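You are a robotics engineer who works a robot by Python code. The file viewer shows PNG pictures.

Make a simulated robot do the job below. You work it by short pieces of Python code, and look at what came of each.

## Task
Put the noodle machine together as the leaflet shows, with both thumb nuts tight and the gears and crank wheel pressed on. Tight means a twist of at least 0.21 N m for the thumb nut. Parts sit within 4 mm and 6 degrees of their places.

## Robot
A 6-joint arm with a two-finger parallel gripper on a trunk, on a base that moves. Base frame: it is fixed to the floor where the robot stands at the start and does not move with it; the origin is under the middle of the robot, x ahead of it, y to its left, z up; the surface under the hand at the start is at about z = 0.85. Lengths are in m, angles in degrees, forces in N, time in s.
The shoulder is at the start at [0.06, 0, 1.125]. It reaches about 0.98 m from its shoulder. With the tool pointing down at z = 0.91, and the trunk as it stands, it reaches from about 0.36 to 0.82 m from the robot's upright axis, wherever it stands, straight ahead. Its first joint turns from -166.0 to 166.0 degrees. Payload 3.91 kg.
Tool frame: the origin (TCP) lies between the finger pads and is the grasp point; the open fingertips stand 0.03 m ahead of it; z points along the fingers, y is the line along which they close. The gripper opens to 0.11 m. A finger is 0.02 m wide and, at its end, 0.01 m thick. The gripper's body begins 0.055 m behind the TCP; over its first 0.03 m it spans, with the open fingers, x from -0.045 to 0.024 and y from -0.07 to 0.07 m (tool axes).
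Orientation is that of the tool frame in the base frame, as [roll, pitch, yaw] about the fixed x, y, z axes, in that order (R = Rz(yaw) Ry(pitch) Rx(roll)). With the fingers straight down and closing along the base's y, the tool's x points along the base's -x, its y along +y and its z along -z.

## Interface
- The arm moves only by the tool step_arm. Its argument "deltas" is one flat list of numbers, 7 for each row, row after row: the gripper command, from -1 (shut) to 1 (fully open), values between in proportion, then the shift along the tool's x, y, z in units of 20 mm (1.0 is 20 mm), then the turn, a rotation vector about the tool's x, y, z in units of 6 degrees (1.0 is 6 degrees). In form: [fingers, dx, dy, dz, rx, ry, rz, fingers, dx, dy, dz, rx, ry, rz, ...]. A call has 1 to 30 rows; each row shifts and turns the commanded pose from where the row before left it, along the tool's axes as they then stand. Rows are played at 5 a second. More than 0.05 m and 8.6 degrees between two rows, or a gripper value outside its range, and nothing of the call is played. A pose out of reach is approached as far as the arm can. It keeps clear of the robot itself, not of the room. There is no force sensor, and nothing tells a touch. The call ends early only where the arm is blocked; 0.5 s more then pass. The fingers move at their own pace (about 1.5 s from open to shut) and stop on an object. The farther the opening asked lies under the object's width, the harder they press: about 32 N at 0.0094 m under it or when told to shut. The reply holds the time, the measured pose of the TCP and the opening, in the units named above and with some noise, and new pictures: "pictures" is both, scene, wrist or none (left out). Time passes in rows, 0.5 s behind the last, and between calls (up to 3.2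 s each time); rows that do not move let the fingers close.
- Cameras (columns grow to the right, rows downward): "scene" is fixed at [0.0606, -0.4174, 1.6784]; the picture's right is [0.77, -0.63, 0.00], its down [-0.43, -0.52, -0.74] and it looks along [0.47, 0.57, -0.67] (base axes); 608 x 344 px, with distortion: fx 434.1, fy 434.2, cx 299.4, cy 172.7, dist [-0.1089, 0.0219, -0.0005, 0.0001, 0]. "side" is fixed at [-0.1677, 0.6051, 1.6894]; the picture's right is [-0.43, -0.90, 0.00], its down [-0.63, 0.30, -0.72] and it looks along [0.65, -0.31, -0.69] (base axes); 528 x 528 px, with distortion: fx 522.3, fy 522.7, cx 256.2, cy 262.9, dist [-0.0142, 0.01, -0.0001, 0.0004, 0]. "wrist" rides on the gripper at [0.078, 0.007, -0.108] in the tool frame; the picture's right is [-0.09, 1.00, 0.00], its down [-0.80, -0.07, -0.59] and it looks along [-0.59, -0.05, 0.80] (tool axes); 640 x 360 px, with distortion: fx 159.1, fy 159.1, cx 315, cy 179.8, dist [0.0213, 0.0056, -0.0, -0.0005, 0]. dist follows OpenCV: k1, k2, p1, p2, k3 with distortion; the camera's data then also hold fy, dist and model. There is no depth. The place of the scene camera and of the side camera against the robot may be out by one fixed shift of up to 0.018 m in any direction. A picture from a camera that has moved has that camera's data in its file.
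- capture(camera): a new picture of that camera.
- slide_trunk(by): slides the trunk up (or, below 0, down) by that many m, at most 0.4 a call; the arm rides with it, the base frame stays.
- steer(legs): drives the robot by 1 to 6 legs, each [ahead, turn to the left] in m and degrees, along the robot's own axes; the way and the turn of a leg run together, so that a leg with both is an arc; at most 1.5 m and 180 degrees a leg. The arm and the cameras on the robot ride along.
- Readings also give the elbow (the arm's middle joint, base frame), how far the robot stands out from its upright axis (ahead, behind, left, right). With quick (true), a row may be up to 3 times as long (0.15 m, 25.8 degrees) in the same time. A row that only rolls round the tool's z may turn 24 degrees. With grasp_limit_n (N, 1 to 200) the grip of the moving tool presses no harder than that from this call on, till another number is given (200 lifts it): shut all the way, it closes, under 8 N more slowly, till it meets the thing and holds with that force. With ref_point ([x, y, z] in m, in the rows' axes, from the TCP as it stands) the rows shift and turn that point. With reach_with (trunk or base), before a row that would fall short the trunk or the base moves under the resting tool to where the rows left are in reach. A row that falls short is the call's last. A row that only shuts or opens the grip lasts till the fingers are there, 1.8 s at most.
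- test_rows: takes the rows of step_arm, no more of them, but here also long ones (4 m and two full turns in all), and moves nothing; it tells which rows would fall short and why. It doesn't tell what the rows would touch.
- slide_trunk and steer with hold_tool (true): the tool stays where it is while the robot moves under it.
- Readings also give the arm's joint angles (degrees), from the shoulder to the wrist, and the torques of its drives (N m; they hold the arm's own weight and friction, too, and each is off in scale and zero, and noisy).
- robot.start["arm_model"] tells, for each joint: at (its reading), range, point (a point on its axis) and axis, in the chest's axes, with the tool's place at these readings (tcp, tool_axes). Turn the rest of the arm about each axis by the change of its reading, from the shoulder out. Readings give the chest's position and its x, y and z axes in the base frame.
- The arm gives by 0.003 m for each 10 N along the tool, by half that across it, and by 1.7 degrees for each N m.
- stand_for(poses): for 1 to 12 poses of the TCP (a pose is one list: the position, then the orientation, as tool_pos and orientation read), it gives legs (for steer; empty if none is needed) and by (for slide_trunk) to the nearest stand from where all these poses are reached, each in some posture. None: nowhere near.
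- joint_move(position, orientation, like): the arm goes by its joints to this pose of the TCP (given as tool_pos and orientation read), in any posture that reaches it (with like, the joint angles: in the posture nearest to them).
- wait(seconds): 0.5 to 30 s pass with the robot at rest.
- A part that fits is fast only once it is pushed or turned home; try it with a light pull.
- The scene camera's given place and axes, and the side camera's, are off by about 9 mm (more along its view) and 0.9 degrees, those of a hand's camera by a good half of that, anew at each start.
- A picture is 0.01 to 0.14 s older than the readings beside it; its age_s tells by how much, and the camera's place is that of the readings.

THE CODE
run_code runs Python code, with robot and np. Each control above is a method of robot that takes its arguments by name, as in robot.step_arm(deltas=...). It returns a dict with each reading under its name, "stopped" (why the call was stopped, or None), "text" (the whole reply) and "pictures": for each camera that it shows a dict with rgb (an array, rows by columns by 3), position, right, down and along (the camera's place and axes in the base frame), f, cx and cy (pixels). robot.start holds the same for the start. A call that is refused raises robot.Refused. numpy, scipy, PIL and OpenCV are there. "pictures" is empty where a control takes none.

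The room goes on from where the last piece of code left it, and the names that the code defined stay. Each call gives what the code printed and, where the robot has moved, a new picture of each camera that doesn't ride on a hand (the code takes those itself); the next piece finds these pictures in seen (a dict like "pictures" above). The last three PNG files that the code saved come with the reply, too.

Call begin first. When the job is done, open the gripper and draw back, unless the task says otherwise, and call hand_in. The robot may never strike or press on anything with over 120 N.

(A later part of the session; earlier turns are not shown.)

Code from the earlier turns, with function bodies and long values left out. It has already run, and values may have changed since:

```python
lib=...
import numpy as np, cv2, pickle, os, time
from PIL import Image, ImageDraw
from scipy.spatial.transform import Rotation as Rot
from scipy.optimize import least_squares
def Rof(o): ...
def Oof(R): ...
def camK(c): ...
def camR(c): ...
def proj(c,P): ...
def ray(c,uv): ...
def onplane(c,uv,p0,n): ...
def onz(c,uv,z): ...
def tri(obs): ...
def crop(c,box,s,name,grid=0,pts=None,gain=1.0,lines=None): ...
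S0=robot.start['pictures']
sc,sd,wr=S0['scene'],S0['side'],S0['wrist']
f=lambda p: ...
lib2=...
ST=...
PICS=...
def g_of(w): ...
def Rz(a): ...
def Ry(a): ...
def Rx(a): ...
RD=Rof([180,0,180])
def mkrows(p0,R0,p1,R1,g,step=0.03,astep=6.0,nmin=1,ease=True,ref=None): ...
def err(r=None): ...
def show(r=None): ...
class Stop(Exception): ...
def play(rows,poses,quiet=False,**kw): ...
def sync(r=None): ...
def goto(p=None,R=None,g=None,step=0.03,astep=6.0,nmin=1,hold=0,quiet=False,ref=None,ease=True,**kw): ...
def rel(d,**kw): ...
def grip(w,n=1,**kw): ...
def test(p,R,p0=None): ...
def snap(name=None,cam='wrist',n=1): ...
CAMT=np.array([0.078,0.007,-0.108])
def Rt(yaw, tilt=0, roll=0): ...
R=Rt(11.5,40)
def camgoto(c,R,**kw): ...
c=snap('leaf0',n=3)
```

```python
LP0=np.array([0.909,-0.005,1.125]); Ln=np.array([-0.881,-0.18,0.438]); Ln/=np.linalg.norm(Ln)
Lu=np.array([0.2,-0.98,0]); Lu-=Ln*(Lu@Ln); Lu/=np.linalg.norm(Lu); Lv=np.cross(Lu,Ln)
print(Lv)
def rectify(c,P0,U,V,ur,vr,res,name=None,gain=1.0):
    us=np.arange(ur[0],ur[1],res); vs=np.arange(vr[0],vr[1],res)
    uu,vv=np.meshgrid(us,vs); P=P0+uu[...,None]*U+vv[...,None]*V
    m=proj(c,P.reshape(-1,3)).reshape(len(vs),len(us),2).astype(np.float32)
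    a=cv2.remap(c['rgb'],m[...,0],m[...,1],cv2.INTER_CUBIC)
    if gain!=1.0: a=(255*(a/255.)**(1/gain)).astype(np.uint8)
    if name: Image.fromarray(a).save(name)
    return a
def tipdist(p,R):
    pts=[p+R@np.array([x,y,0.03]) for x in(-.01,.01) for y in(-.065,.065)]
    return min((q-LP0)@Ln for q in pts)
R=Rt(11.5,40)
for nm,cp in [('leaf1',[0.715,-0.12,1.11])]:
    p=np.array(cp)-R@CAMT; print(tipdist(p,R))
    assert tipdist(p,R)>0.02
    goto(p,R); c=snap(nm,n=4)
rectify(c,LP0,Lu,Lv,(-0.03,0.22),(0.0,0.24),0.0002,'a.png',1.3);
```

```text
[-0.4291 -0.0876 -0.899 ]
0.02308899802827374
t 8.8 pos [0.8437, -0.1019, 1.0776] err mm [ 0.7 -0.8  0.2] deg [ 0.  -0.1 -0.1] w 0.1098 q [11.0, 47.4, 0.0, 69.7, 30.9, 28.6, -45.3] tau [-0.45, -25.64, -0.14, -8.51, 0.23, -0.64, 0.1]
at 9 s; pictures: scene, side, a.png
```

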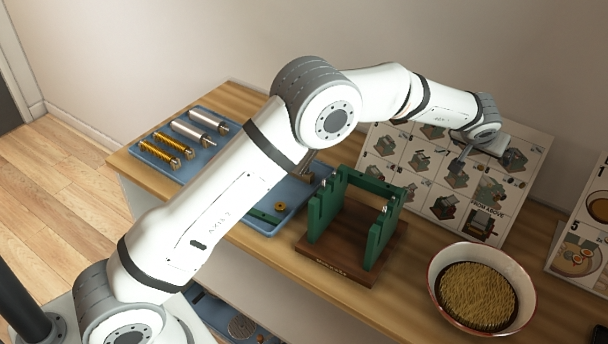

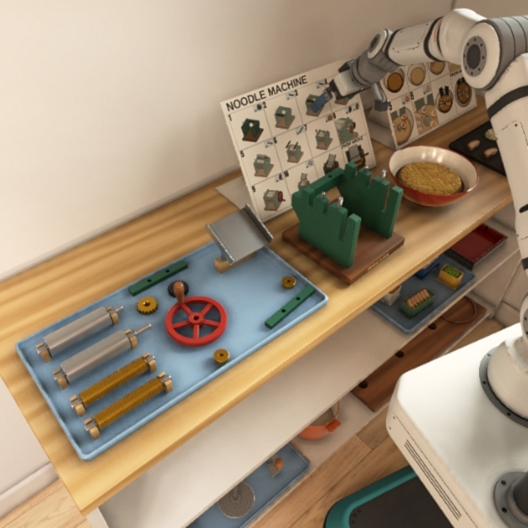

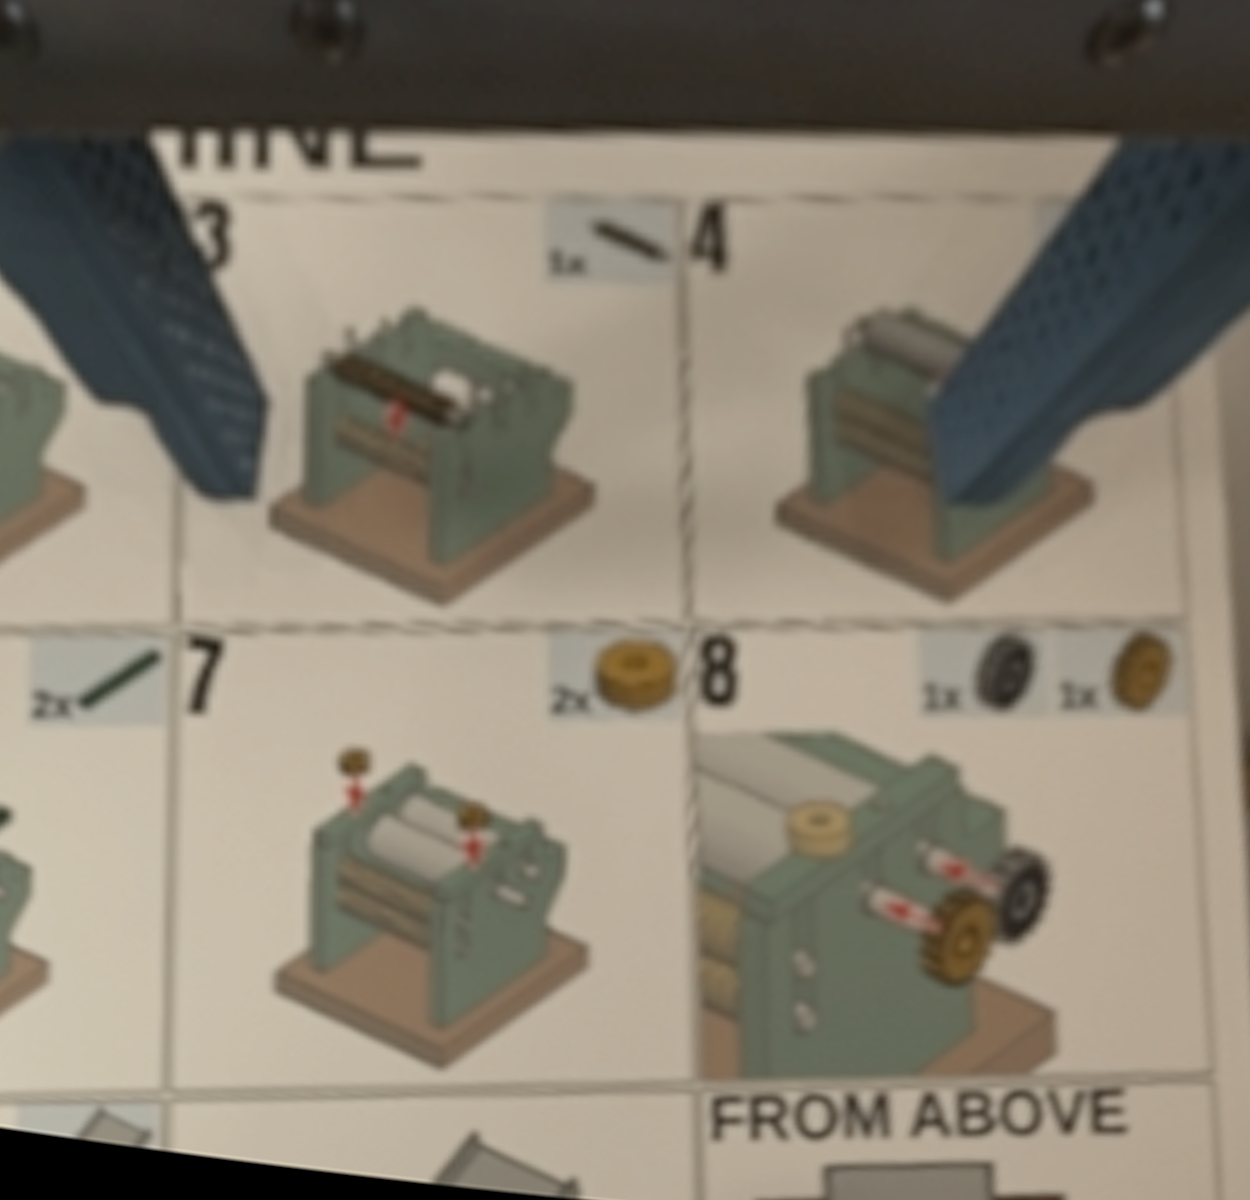

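```python
def leafview(nm,cp,R):
    p=np.array(cp)-R@CAMT; print(tipdist(p,R))
    assert tipdist(p,R)>0.02
    goto(p,R); return snap(nm,n=4)
c=leafview('leaf2',[0.715,-0.17,1.13],R)
a1=rectify(c,LP0,Lu,Lv,(0.0,0.21),(0.035,0.21),0.00025,None,1.3)
c=leafview('leaf3',[0.675,0.07,1.12],R)
a2=rectify(c,LP0,Lu,Lv,(-0.21,0.0),(0.035,0.21),0.00025,None,1.3)
Image.fromarray(np.hstack([a2,a1])).save('a.png')
R2=Rt(11.5,15)
print(test(np.array([0.71,0.06,1.11])-R2@CAMT,R2))
c=leafview('leaf4',[0.71,0.06,1.11],R2)
a1=rectify(c,LP0,Lu,Lv,(-0.21,0.0),(0.11,0.32),0.00025,None,1.3)
c=leafview('leaf5',[0.745,-0.14,1.10],R2)
a2=rectify(c,LP0,Lu,Lv,(0.0,0.21),(0.11,0.32),0.00025,None,1.3)
Image.fromarray(np.hstack([a1,a2])).save('b.png')
```

```text
0.0408454027203116
t 9.7 pos [0.8435, -0.1499, 1.0959] err mm [ 0.5  1.2 -1.5] deg [ 0.  -0.1 -0.1] w 0.1098 q [15.1, 47.9, 0.0, 65.4, 31.3, 33.7, -47.7] tau [-0.05, -25.82, 0.07, -8.61, 0.28, -0.59, 0.1] 
0.028507900811542114
t 12.1 pos [0.8041, 0.0893, 1.0862] err mm [ 1.1  0.4 -1.2] deg [-0.1 -0.1 -0.2] w 0.1098 q [-5.9, 39.7, 0.0, 82.6, 11.4, 18.1, -15.1] tau [0.63, -23.52, 0.13, -8.04, 0.16, -0.74, 0.03] 
every row is in reach
4.731672405819086e-05
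Traceback (most recent call last):
  File "code6", line 13, in <module>
    c=leafview('leaf4',[0.71,0.06,1.11],R2)
  File "code6", line 4, in leafview
    assert tipdist(p,R)>0.02
           ^^^^^^^^^^^^^^^^^
AssertionError
at 12 s; pictures: scene, side, a.png
```

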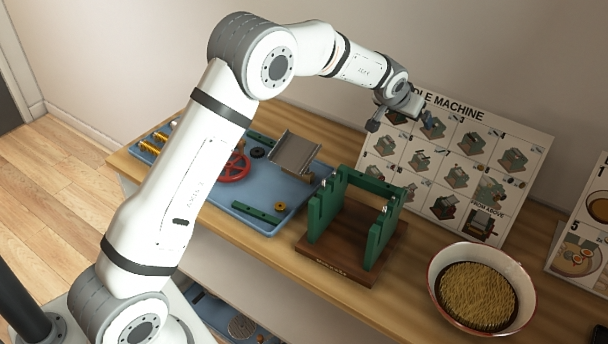

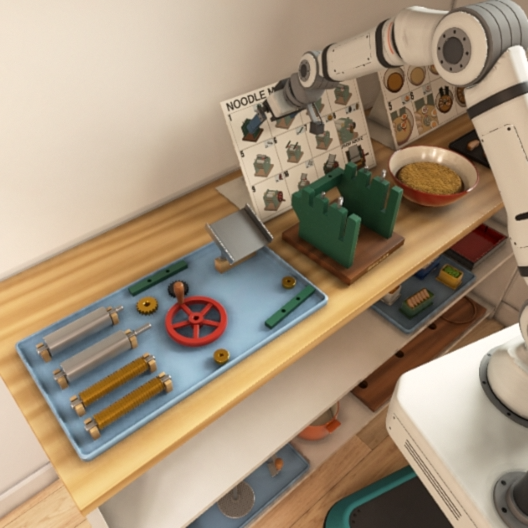

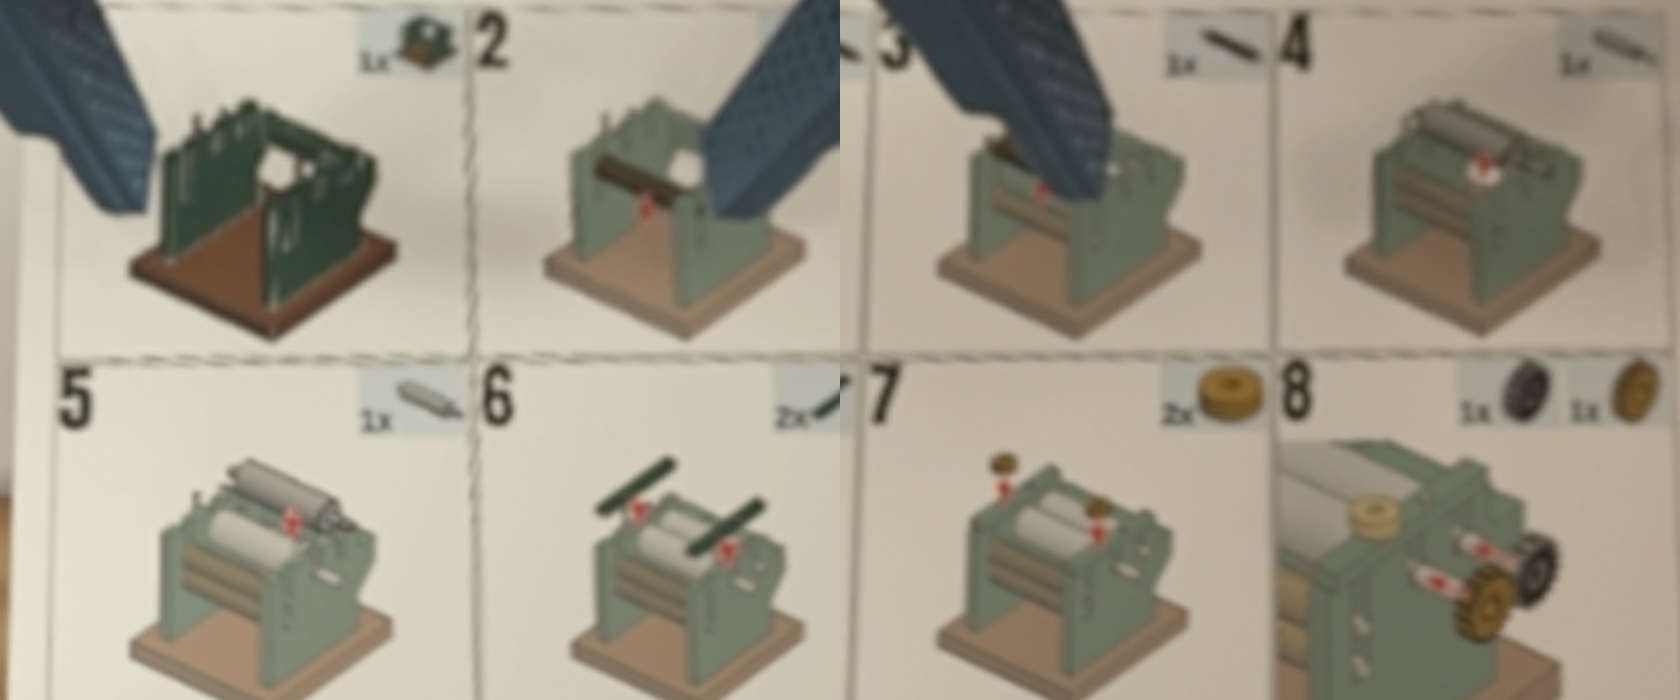

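```python
R2=Rt(11.5,20)
c=leafview('leaf4',[0.675,0.06,1.125],R2)
a1=rectify(c,LP0,Lu,Lv,(-0.21,0.0),(0.19,0.32),0.0002,None,1.4)
c=leafview('leaf5',[0.715,-0.14,1.12],R2)
a2=rectify(c,LP0,Lu,Lv,(0.0,0.21),(0.19,0.32),0.0002,None,1.4)
Image.fromarray(np.vstack([a1,a2])).save('b.png')
```

```text
0.03398942018918947
t 13.6 pos [0.785, 0.0763, 1.0493] err mm [ 0.6  1.2 -0.9] deg [-0.   0.2  0. ] w 0.1098 q [-5.4, 45.8, 0.0, 71.3, 3.0, 43.2, -7.8] tau [-0.4, -24.36, -0.08, -8.51, 0.0, -0.43, 0.08] 
0.03255970967626085
t 15.5 pos [0.8234, -0.1233, 1.0456] err mm [-1.   1.6  0.4] deg [0.1 0.2 0. ] w 0.1098 q [11.2, 54.6, 0.0, 54.7, 9.6, 52.6, -27.3] tau [-0.25, -27.39, 0.17, -8.23, 0.12, -0.48, 0.08]
at 16 s; pictures: scene, side, b.png
```

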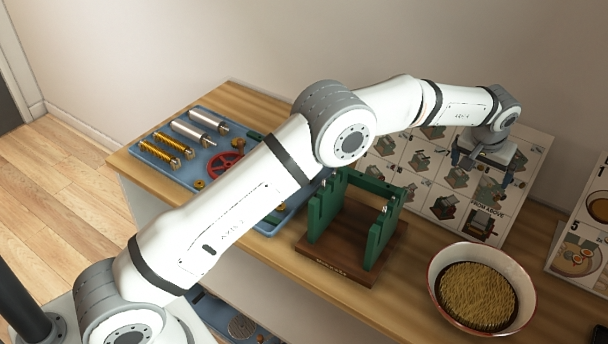

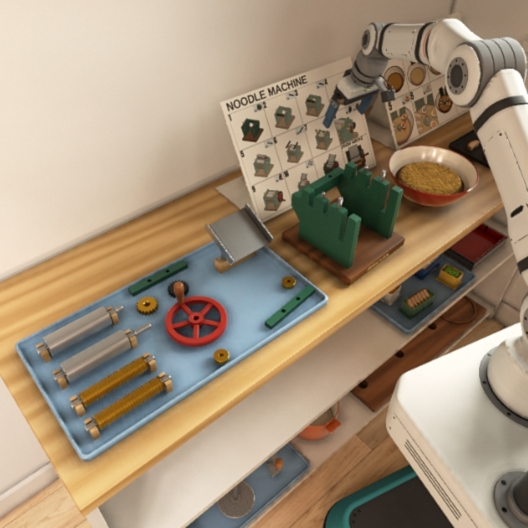

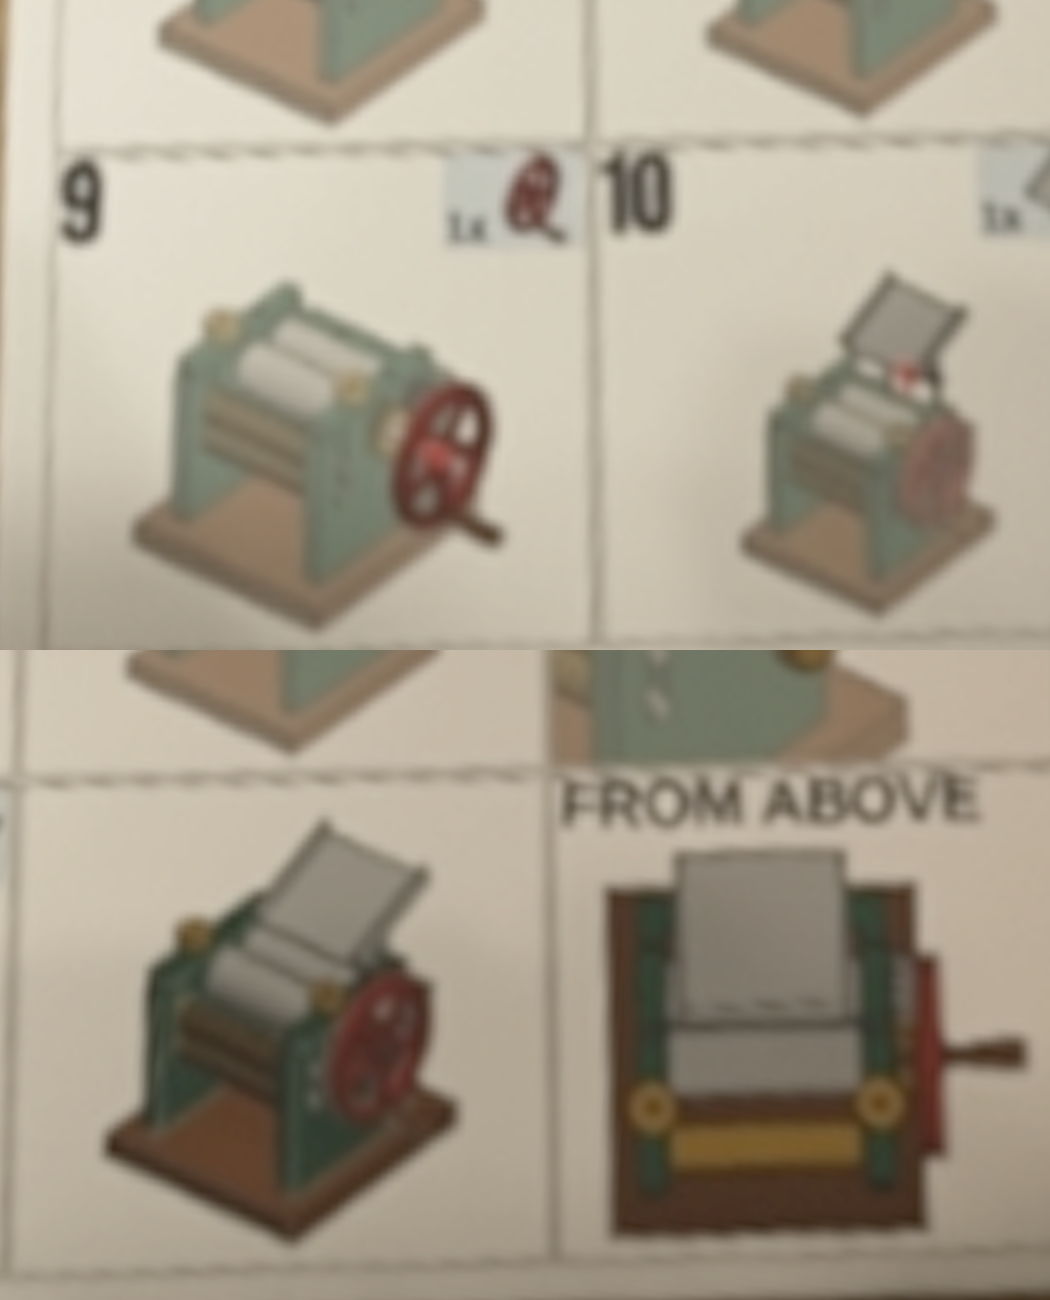

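```python
goto([0.72,-0.05,1.16],Rt(17,10))
FC=np.array([0.585,0.012,1.0])
views=[('f0',[0.66,0.03,1.11],Rt(17,0)),('f1',[0.60,0.015,1.11],Rt(17,0)),('f2',[0.60,0.08,1.11],Rt(17+90,0)),('f3',[0.56,0.02,1.11],Rt(17+150,0)),
       ('f4',[0.60,0.015,1.14],Rt(17+60,0)),('f5',[0.60,-0.04,1.11],Rt(17-45,0)),('f6',[0.60,-0.04,1.11],Rt(17-90,0)),('f7',[0.55,-0.01,1.11],Rt(17-150,0))]
for nm,p,R in views:
    goto(p,R,astep=8,hold=2); c=snap(nm,n=3)
def sheet(names,name,box=(0,0,640,230),s=1.5,cols=2):
    ims=[np.array(crop(PICS[n],box,s,None)) for n in names]
    while len(ims)%cols: ims.append(ims[0]*0)
    Image.fromarray(np.vstack([np.hstack(ims[i:i+cols]) for i in range(0,len(ims),cols)])).save(name)
sheet([v[0] for v in views],'a.png')
```

```text
t 17.4 pos [0.7195, -0.0489, 1.1596] err mm [-0.5  1.1 -0.4] deg [-0.1 -0.2 -0.1] w 0.1098 q [5.4, 35.4, 0.0, 70.9, 4.1, 64.3, -23.6] tau [0.3, -21.94, 0.12, -8.98, 0.21, -0.16, 0.05] 
t 19.0 pos [0.6601, 0.0309, 1.1087] err mm [ 0.1  0.9 -1.3] deg [-0.1 -0.  -0. ] w 0.1098 q [-3.0, 33.0, 0.0, 82.5, -0.1, 64.4, -14.1] tau [-0.06, -21.35, 0.04, -7.81, 0.09, -0.05, 0.06] 
t 20.3 pos [0.5995, 0.0164, 1.1086] err mm [-0.5  1.4 -1.4] deg [-0.1 -0.  -0. ] w 0.1098 q [-1.7, 24.8, 0.0, 96.1, 0.0, 58.9, -15.4] tau [-0.27, -18.22, -0.22, -7.85, 0.01, 0.05, 0.09] 
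t 23.4 pos [0.5993, 0.0807, 1.109] err mm [-0.7  0.7 -1. ] deg [-0.3  0.1  0.3] w 0.1098 q [-8.6, 25.7, 0.0, 94.7, -0.2, 59.7, -98.6] tau [0.24, -18.97, 0.07, -7.45, 0.1, -0.17, 0.08] 
t 25.7 pos [0.5596, 0.0199, 1.1091] err mm [-0.4 -0.1 -0.9] deg [ 0.1 -0.1  0. ] w 0.1098 q [-2.3, 19.8, 0.0, 104.0, 0.1, 56.1, -164.6] tau [0.05, -16.65, 0.0, -7.87, -0.01, -0.02, 0.08] 
t 28.8 pos [0.6008, 0.0153, 1.14] err mm [0.8 0.3 0. ] deg [-0.1 -0.1 -0.3] w 0.1098 q [-1.7, 23.3, 0.0, 93.5, -0.1, 63.1, -75.0] tau [0.44, -17.69, -0.17, -7.69, 0.05, -0.11, 0.06] 
t 32.3 pos [0.6002, -0.0386, 1.1097] err mm [ 0.2  1.4 -0.3] deg [ 0.1  0.3 -0.3] w 0.1098 q [4.1, 25.2, 0.0, 95.4, 0.0, 59.5, 24.1] tau [-0.05, -18.58, 0.03, -7.18, 0.02, -0.11, 0.01] 
t 34.2 pos [0.6, -0.0385, 1.1099] err mm [ 0.   1.5 -0.1] deg [-0.2 -0.2  0. ] w 0.1098 q [4.0, 25.1, 0.0, 95.7, -0.2, 59.1, 69.1] tau [0.0, -18.55, -0.13, -7.47, 0.02, -0.13, -0.03] 
t 36.5 pos [0.5497, -0.0092, 1.1106] err mm [-0.3  0.8  0.6] deg [ 0.1 -0.2 -0.3] w 0.1098 q [1.1, 18.5, 0.0, 105.8, 0.1, 55.6, 132.0] tau [0.54, -15.37, 0.04, -7.78, 0.13, 0.02, 0.02]
at 37 s; pictures: scene, side, a.png
```

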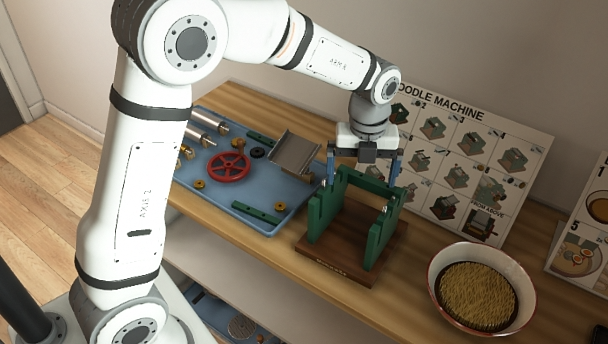

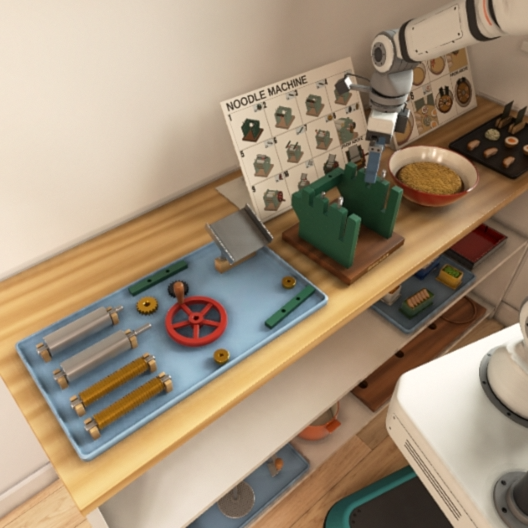

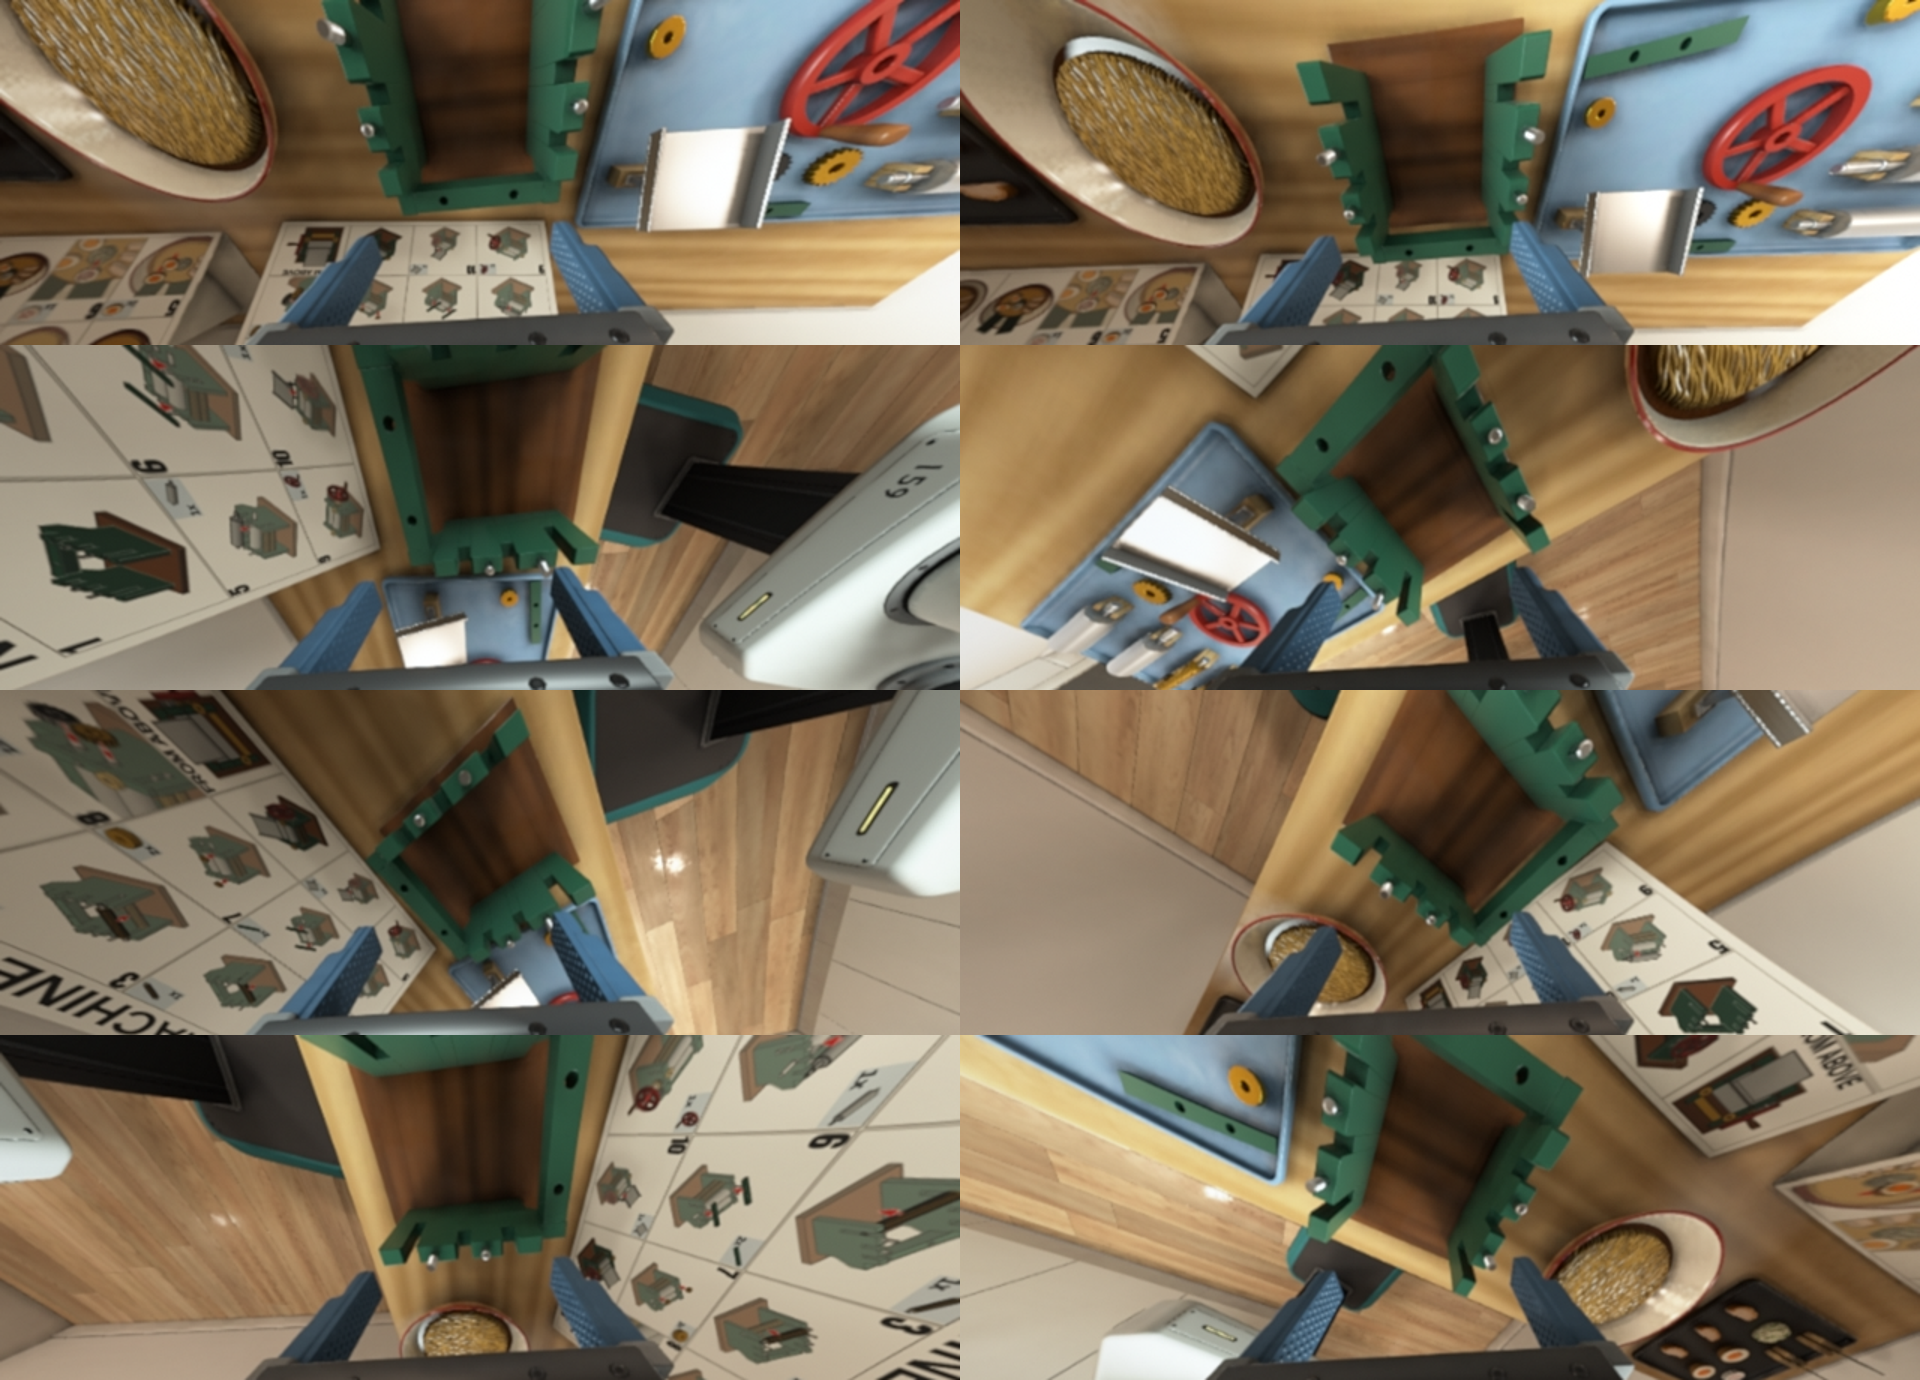

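```python
lib3=r'''
if 'HE' not in globals(): HE=np.zeros(6)
if 'FX' not in globals(): FX={'scene':np.zeros(6),'side':np.zeros(6)}
def corr(c,x):
    R=camR(c); d=dict(c); d['position']=np.array(c['position'])+R@x[:3]; R2=R@Rot.from_rotvec(x[3:6]).as_matrix()
    d['right'],d['down'],d['along']=R2[:,0],R2[:,1],R2[:,2]; return d
def kind(c): return {159:'wrist',434:'scene',522:'side'}[int(c['f'])]
def C(c):
    if isinstance(c,str): c=PICS[c]
    k=kind(c); return corr(c,HE if k=='wrist' else FX[k])
def rectify(c,P0,U,V,ur,vr,res,name=None,gain=1.0):
    us=np.arange(ur[0],ur[1],res); vs=np.arange(vr[0],vr[1],res)
    uu,vv=np.meshgrid(us,vs); P=P0+uu[...,None]*U+vv[...,None]*V
    m=proj(c,P.reshape(-1,3)); m[(P.reshape(-1,3)-c['position'])@c['along']<0.01]=-100
    m=np.clip(m,-100,2000).reshape(len(vs),len(us),2).astype(np.float32)
    a=cv2.remap(c['rgb'],m[...,0],m[...,1],cv2.INTER_CUBIC)
    if gain!=1.0: a=(255*(a/255.)**(1/gain)).astype(np.uint8)
    if name: Image.fromarray(a).save(name)
    return a
'''
open('lib3.py','w').write(lib3); exec(lib3)
PICS['scene0']=S0['scene']; PICS['side0']=S0['side']
gm=np.full((360,640),255,np.uint8)
cv2.fillPoly(gm,[np.array([(0,360),(130,262),(160,215),(185,205),(236,153),(254,153),(259,175),(237,212),(380,204),(361,165),(364,143),(382,143),(400,160),(432,198),(455,212),(470,255),(560,360)])],0)
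gm[:3]=0; gm[-3:]=0; gm[:,:3]=0; gm[:,-3:]=0
names=['leaf0','leaf1','leaf2','leaf3','leaf4','leaf5','f0','f1','f2','f3','f4','f5','f6','f7']
res=0.0005; ur=(-0.225,0.225); vr=(-0.01,0.33)
def rects(names):
    out={}
    for n in names:
        c=C(n); a=rectify(c,LP0,Lu,Lv,ur,vr,res)
        d=dict(c); d['rgb']=gm if kind(c)=='wrist' else np.full(c['rgb'].shape[:2],255,np.uint8)
        m=rectify(d,LP0,Lu,Lv,ur,vr,res)>250
        out[n]=(a,m)
    return out
RR=rects(names)
ims=[cv2.resize(RR[n][0]*RR[n][1][...,None],None,fx=.5,fy=.5,interpolation=cv2.INTER_AREA) for n in names]+[np.zeros((340,450,3),np.uint8)]*2
Image.fromarray(np.vstack([np.hstack(ims[i:i+4]) for i in range(0,16,4)]).astype(np.uint8)).save('a.png')
```

```text
at 37 s; pictures: a.png
```

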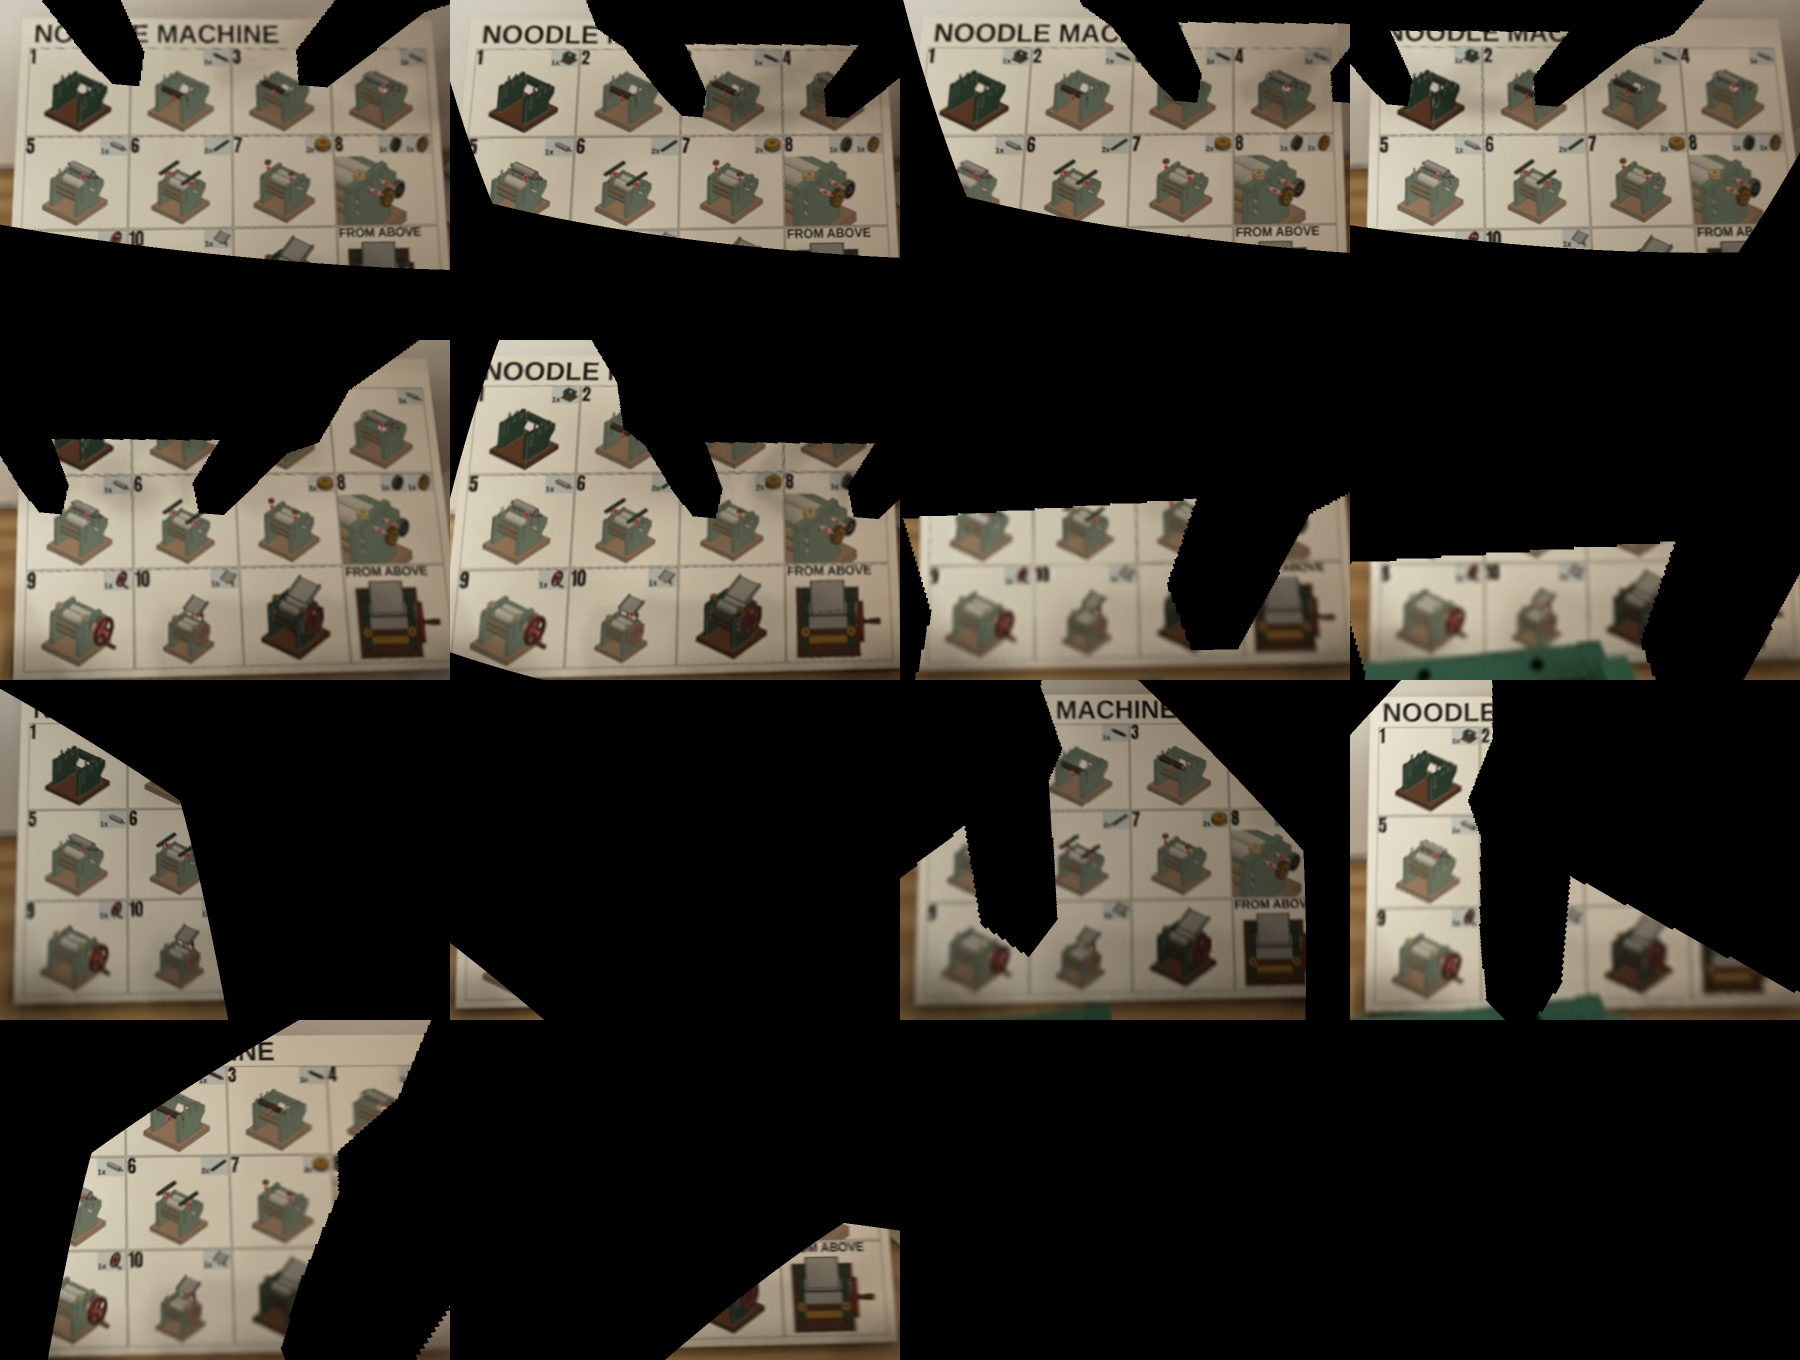

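```python
def prep(a):
    g=cv2.cvtColor(a,cv2.COLOR_RGB2GRAY).astype(np.float32); g=np.log(g+20)
    return cv2.GaussianBlur(g,(0,0),2.0)
def subpix(S):
    _,mx,_,(x,y)=cv2.minMaxLoc(S)
    if x==0 or y==0 or x==S.shape[1]-1 or y==S.shape[0]-1: return None
    gx=(S[y,x+1]-S[y,x-1])/2; gy=(S[y+1,x]-S[y-1,x])/2
    H=np.array([[S[y,x+1]+S[y,x-1]-2*S[y,x],(S[y+1,x+1]+S[y-1,x-1]-S[y+1,x-1]-S[y-1,x+1])/4],[0,S[y+1,x]+S[y-1,x]-2*S[y,x]]]); H[1,0]=H[0,1]
    if np.linalg.det(H)<=0: return None
    d=-np.linalg.solve(H,[gx,gy])
    if np.abs(d).max()>1.5: return None
    return x+d[0],y+d[1],mx
def match(names,search,h=28):
    RR=rects(names); G={n:prep(RR[n][0]) for n in names}; M={n:cv2.erode(RR[n][1].astype(np.uint8),np.ones((2*h+5,2*h+5),np.uint8),borderValue=0) for n in names}
    feats=[]; tracks=[]
    for ref in ['leaf0','leaf5','leaf4']:
        mk=M[ref].copy(); mk[:,:60]=0; mk[:,-50:]=0; mk[:45]=0; mk[-40:]=0
        for x,y in feats: cv2.circle(mk,(x,y),35,0,-1)
        pts=cv2.goodFeaturesToTrack(G[ref],100,0.03,35,mask=mk,blockSize=21)
        if pts is None: continue
        for x,y in pts.reshape(-1,2).astype(int):
            feats.append((int(x),int(y))); T=G[ref][y-h:y+h+1,x-h:x+h+1]; tr=[]
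            for n in names:
                x0=max(0,x-h-search); y0=max(0,y-h-search)
                S=cv2.matchTemplate(G[n][y0:y+h+search+1,x0:x+h+search+1],T,cv2.TM_CCOEFF_NORMED)
                s=subpix(S)
                if s is None or s[2]<0.93: continue
                X,Y=s[0]+x0+h,s[1]+y0+h
                if not M[n][int(Y),int(X)]: continue
                P=LP0+(ur[0]+X*res)*Lu+(vr[0]+Y*res)*Lv
                tr.append((n,proj(C(n),P)[0]))
            if len(tr)>=3: tracks.append((np.array([ur[0]+x*res,vr[0]+y*res]),tr))
    return tracks
def solve(tracks,names,free_pose=0):
    global HE,LP0,Lu,Lv,Ln
    O={n:([i for i,(p,tr) in enumerate(tracks) for m,uv in tr if m==n],np.array([uv for p,tr in tracks for m,uv in tr if m==n])) for n in names}
    O={n:o for n,o in O.items() if len(o[0])}
    def unpack(x):
        Rp=Rot.from_rotvec(x[7]*Lu+x[8]*Lv).as_matrix(); u,v=Rp@Lu,Rp@Lv; p0=LP0+x[6]*Ln
        q=x[9:].reshape(-1,2); return p0,u,v,p0+q[:,:1]*u+q[:,1:]*v
    def fun(x,d=False):
        P=unpack(x)[3]; r={n:proj(corr(PICS[n],x[:6]),P[i])-uv for n,(i,uv) in O.items()}
        return r if d else np.concatenate([v.ravel() for v in r.values()])
    x0=np.r_[HE,0,0,0,np.concatenate([p for p,tr in tracks])]
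    s=least_squares(fun,x0,loss='soft_l1',f_scale=0.4,x_scale=0.001,max_nfev=30)
    r=fun(s.x,True); HE=s.x[:6].copy(); LP0,Lu,Lv,_=unpack(s.x); Ln=np.cross(Lv,Lu)
    print('HE mm',HE[:3]*1000,'deg',np.degrees(HE[3:]),'rms',np.sqrt(np.mean(s.fun**2)),len(tracks))
    return r
for srch in (40,14,8):
    tracks=match(names,srch); r=solve(tracks,names)
for n,v in r.items(): print(n,len(v),v.mean(0).round(2),v.std(0).round(2))
print(LP0,Lu,Lv,Ln)
```

```text
HE mm [ 6.0014 -1.4814  3.0945] deg [-0.0475 -0.0236 -0.0983] rms 0.6262057709481815 112
HE mm [ 5.8016 -1.4982  3.0164] deg [-0.0555 -0.0072 -0.0736] rms 0.6190801683575623 107
HE mm [ 5.8293 -1.4647  3.018 ] deg [-0.0503 -0.007  -0.0788] rms 0.6204069686804805 108
leaf0 68 [-0.67  0.26] [0.32 0.24]
leaf1 51 [-0.5  1.6] [0.3  0.47]
leaf2 57 [ 1.   -0.38] [0.63 0.26]
leaf3 59 [ 0.42 -0.88] [0.25 0.24]
leaf4 79 [-0.27  0.12] [0.25 0.26]
leaf5 80 [ 0.14 -0.1 ] [0.26 0.32]
f0 32 [ 0.55 -0.06] [0.26 0.19]
f1 13 [ 0.54 -0.38] [0.22 0.28]
f2 36 [0.26 0.06] [0.1  0.08]
f3 1 [-0.05 -0.43] [0. 0.]
f4 60 [-0.36  0.09] [0.22 0.18]
f5 34 [0.28 0.07] [0.16 0.19]
f6 44 [ 0.12 -0.06] [0.22 0.24]
f7 8 [-1.94  0.57] [0.77 0.18]
[ 0.9153 -0.0037  1.1219] [ 0.2206 -0.9753 -0.0112] [-0.4863 -0.1    -0.868 ] [-0.8455 -0.197   0.4964]
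at 37 s; pictures: none, as the robot has not moved
```

```python
def solve2(tracks,names,sp=0.001,sa=0.2,intr=False,usecmd=False):
    O={n:([i for i,(p,tr) in enumerate(tracks) for m,uv in tr if m==n],np.array([uv for p,tr in tracks for m,uv in tr if m==n])) for n in names}
    O={n:o for n,o in O.items() if len(o[0])>3}; N=list(O); k=len(N)
    def cam(n,x):
        c=dict(PICS[n]); Rm=Rof(c['read']['orientation']); pm=np.array(c['read']['tool_pos'])
        Rc=Rm.T@camR(c); tc=Rm.T@(c['position']-pm)
        if usecmd: Rm,pm=c['cmd_R'],c['cmd_p']
        d=x[13+6*N.index(n):][:6]
        Rm=Rot.from_rotvec(d[3:]).as_matrix()@Rm; pm=pm+d[:3]
        R2=Rm@Rc; c['position']=pm+Rm@tc; c['right'],c['down'],c['along']=R2.T
        c['f']=c['f']*(1+x[9]); c['fy']=c['fy']*(1+x[9]); c['cx']+=x[10]*160; c['cy']+=x[11]*160; c['dist']=c['dist']+np.array([x[12],0,0,0,0])
        return corr(c,x[:6])
    def fun(x,d=False):
        Rp=Rot.from_rotvec(x[7]*Lu+x[8]*Lv).as_matrix(); u,v=Rp@Lu,Rp@Lv; p0=LP0+x[6]*Ln
        q=x[13+6*k:].reshape(-1,2); P=p0+q[:,:1]*u+q[:,1:]*v
        r={n:proj(cam(n,x),P[i])-uv for n,(i,uv) in O.items()}
        if d: return r
        D=x[13:13+6*k].reshape(-1,6)
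        return np.concatenate([v.ravel()/0.3 for v in r.values()]+[(D[:,:3]/sp).ravel(),(np.degrees(D[:,3:])/sa).ravel(),x[9:13]/(0.02 if intr else 1e-6)])
    x0=np.r_[HE,np.zeros(7+6*k),np.concatenate([p for p,tr in tracks])]
    s=least_squares(fun,x0,x_scale=0.001,max_nfev=20)
    r=fun(s.x,True); print('HE',s.x[:3]*1000,np.degrees(s.x[3:6]),'intr',s.x[9:13],'rms',np.sqrt(np.mean(np.concatenate([v.ravel() for v in r.values()])**2)),s.cost)
    D=s.x[13:13+6*k].reshape(-1,6)
    for n,d in zip(N,D):
        c=PICS[n]; print(n,(d[:3]*1000).round(1),np.degrees(d[3:]).round(2),'read-cmd',((np.array(c['read']['tool_pos'])-c['cmd_p'])*1000).round(1),np.degrees(Rot.from_matrix(Rof(c['read']['orientation'])@c['cmd_R'].T).as_rotvec()).round(2))
    return s
s=solve2(tracks,names); s=solve2(tracks,names,intr=True); s=solve2(tracks,names,usecmd=True)
for n in names:
    c=PICS[n]; Rm=Rof(c['read']['orientation']); print(n,Rm.T@(c['position']-c['read']['tool_pos'])*1000, Rm.T@c['along'])
```

```text
HE [ 6.6654 -1.1209  3.5676] [ 0.0383  0.0139 -0.277 ] intr [ 0. -0. -0. -0.] rms 0.08051727271982545 52.14204664792891
leaf0 [-0.4 -0.5  0.9] [-0.15  0.06  0.08] read-cmd [ 0.7  0.4 -0.2] [-0.06 -0.11 -0.06]
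leaf1 [ 0.7 -0.5  1.3] [ 0.06  0.02 -0.06] read-cmd [ 0.7 -0.8  0.2] [ 0.02 -0.1  -0.1 ]
leaf2 [-0.5  0.5  0.3] [ 0.   -0.04 -0.03] read-cmd [ 0.5  1.2 -1.5] [ 0.02 -0.1  -0.1 ]
leaf3 [-0.3  0.6 -1.5] [-0.06  0.08 -0.02] read-cmd [ 1.1  0.4 -1.2] [-0.06 -0.11 -0.16]
leaf4 [-0.4 -0.6  0.2] [ 0.03 -0.05 -0.01] read-cmd [ 0.6  1.2 -0.9] [-0.04  0.2   0.  ]
leaf5 [ 0.6  0.3 -0.5] [ 0.04  0.07 -0.03] read-cmd [-1.   1.6  0.4] [0.05 0.21 0.03]
f0 [ 0.2  0.4 -0.6] [0.07 0.01 0.02] read-cmd [ 0.1  0.9 -1.3] [-0.1  -0.03 -0.  ]
f1 [ 0.   0.3 -0.5] [0.03 0.1  0.1 ] read-cmd [-0.5  1.4 -1.4] [-0.1  -0.03 -0.  ]
f2 [ 0.3 -0.2 -0.2] [0.   0.03 0.04] read-cmd [-0.7  0.7 -1. ] [-0.25  0.13  0.3 ]
f4 [-0.  -0.6  0.9] [ 0.07 -0.11 -0.08] read-cmd [0.8 0.3 0. ] [-0.12 -0.07 -0.3 ]
f5 [-0.   0.   0.2] [ 0.03 -0.08  0.02] read-cmd [ 0.2  1.4 -0.3] [ 0.05  0.31 -0.3 ]
f6 [ 0.2  0.2 -0.2] [-0.01 -0.06 -0.03] read-cmd [ 0.   1.5 -0.1] [-0.16 -0.15  0.  ]
f7 [-0.4  0.1 -0.5] [ 0.06  0.12 -0.07] read-cmd [-0.3  0.8  0.6] [ 0.08 -0.21 -0.3 ]
HE [ 5.9953 -1.5492  3.5486] [ 0.0758 -0.0155 -0.2314] intr [ 0.0004 -0.0019 -0.0021  0.0003] rms 0.07717841697476659 48.229840791332094
leaf0 [-0.4 -0.6  0.8] [-0.16  0.02  0.07] read-cmd [ 0.7  0.4 -0.2] [-0.06 -0.11 -0.06]
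leaf1 [ 0.8 -0.5  1.3] [ 0.05  0.03 -0.04] read-cmd [ 0.7 -0.8  0.2] [ 0.02 -0.1  -0.1 ]
leaf2 [-0.5  0.6  0.2] [-0.01 -0.03 -0.01] read-cmd [ 0.5  1.2 -1.5] [ 0.02 -0.1  -0.1 ]
leaf3 [-0.3  0.7 -1.4] [-0.08  0.02 -0.04] read-cmd [ 1.1  0.4 -1.2] [-0.06 -0.11 -0.16]
leaf4 [-0.4 -0.5  0.3] [ 0.03 -0.08 -0.01] read-cmd [ 0.6  1.2 -0.9] [-0.04  0.2   0.  ]
leaf5 [ 0.5  0.3 -0.6] [ 0.05  0.04 -0.02] read-cmd [-1.   1.6  0.4] [0.05 0.21 0.03]
f0 [ 0.1  0.3 -0.6] [0.07 0.03 0.03] read-cmd [ 0.1  0.9 -1.3] [-0.1  -0.03 -0.  ]
f1 [-0.1  0.2 -0.5] [0.02 0.12 0.1 ] read-cmd [-0.5  1.4 -1.4] [-0.1  -0.03 -0.  ]
f2 [ 0.1 -0.  -0.4] [-0.01  0.01 -0.01] read-cmd [-0.7  0.7 -1. ] [-0.25  0.13  0.3 ]
f4 [ 0.4 -0.6  0.7] [ 0.07 -0.05 -0.08] read-cmd [0.8 0.3 0. ] [-0.12 -0.07 -0.3 ]
f5 [-0.4 -0.   0.4] [ 0.05 -0.08  0.  ] read-cmd [ 0.2  1.4 -0.3] [ 0.05  0.31 -0.3 ]
f6 [0.6 0.  0.1] [ 0.01 -0.01 -0.02] read-cmd [ 0.   1.5 -0.1] [-0.16 -0.15  0.  ]
f7 [-0.4  0.1 -0.4] [ 0.06  0.1  -0.08] read-cmd [-0.3  0.8  0.6] [ 0.08 -0.21 -0.3 ]
HE [ 6.6022 -1.845   4.4573] [ 0.1069  0.0956 -0.2492] intr [ 0. -0. -0. -0.] rms 0.08141511417084282 68.46623368748067
leaf0 [-0.2 -0.9  1.1] [-0.16 -0.06  0.06] read-cmd [ 0.7  0.4 -0.2] [-0.06 -0.11 -0.06]
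leaf1 [ 1.  -2.   1.8] [ 0.13 -0.09 -0.1 ] read-cmd [ 0.7 -0.8  0.2] [ 0.02 -0.1  -0.1 ]
leaf2 [-0.3  1.  -1. ] [ 0.07 -0.14 -0.07] read-cmd [ 0.5  1.2 -1.5] [ 0.02 -0.1  -0.1 ]
leaf3 [-0.   0.3 -2. ] [-0.06 -0.04 -0.12] read-cmd [ 1.1  0.4 -1.2] [-0.06 -0.11 -0.16]
leaf4 [-0.2 -0.1  0.1] [0.02 0.11 0.07] read-cmd [ 0.6  1.2 -0.9] [-0.04  0.2   0.  ]
leaf5 [-0.5  1.3  0.3] [0.13 0.25 0.08] read-cmd [-1.   1.6  0.4] [0.05 0.21 0.03]
f0 [ 0.5  0.3 -0.9] [ 0.02 -0.03  0.12] read-cmd [ 0.1  0.9 -1.3] [-0.1  -0.03 -0.  ]
f1 [-0.1  0.5 -0.7] [0.01 0.12 0.18] read-cmd [-0.5  1.4 -1.4] [-0.1  -0.03 -0.  ]
f2 [-0.7  0.2 -0.4] [-0.12  0.09  0.35] read-cmd [-0.7  0.7 -1. ] [-0.25  0.13  0.3 ]
f4 [ 0.8 -1.2  1.6] [ 0.09 -0.28 -0.27] read-cmd [0.8 0.3 0. ] [-0.12 -0.07 -0.3 ]
f5 [-0.  0.  0.] [ 0.11  0.12 -0.16] read-cmd [ 0.2  1.4 -0.3] [ 0.05  0.31 -0.3 ]
f6 [0.2 0.5 0.3] [-0.15 -0.12  0.08] read-cmd [ 0.   1.5 -0.1] [-0.16 -0.15  0.  ]
f7 [-0.6 -0.1 -0.2] [ 0.06  0.07 -0.23] read-cmd [-0.3  0.8  0.6] [ 0.08 -0.21 -0.3 ]
leaf0 [  78.1712    7.2417 -107.1505] [-0.5915 -0.0531  0.8045]
leaf1 [  79.8833    7.7549 -107.0107] [-0.5919 -0.0519  0.8044]
leaf2 [  77.9459    5.3224 -108.6475] [-0.5915 -0.0514  0.8047]
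leaf3 [  77.2413    5.5236 -109.3713] [-0.5933 -0.0515  0.8033]
leaf4 [  77.4935    7.0305 -107.3994] [-0.5915 -0.0538  0.8045]
leaf5 [  77.8727    5.8296 -108.3761] [-0.5933 -0.053   0.8033]
f0 [  78.1514    6.8658 -109.9122] [-0.5928 -0.052   0.8037]
f1 [  77.3413    6.0969 -109.0108] [-0.5948 -0.0514  0.8023]
f2 [  78.3389    6.3332 -109.3058] [-0.5935 -0.0538  0.8031]
f3 [  77.0095    5.3725 -108.4753] [-0.592  -0.0538  0.8042]
f4 [  77.6606    7.1888 -106.5773] [-0.593  -0.0504  0.8038]
f5 [  77.0142    6.8035 -107.2103] [-0.5933 -0.0512  0.8034]
f6 [  77.4733    6.5256 -107.6599] [-0.5925 -0.0521  0.8039]
f7 [  79.1791    7.5506 -108.4113] [-0.5937 -0.0519  0.803 ]
at 37 s; pictures: none, as the robot has not moved
```

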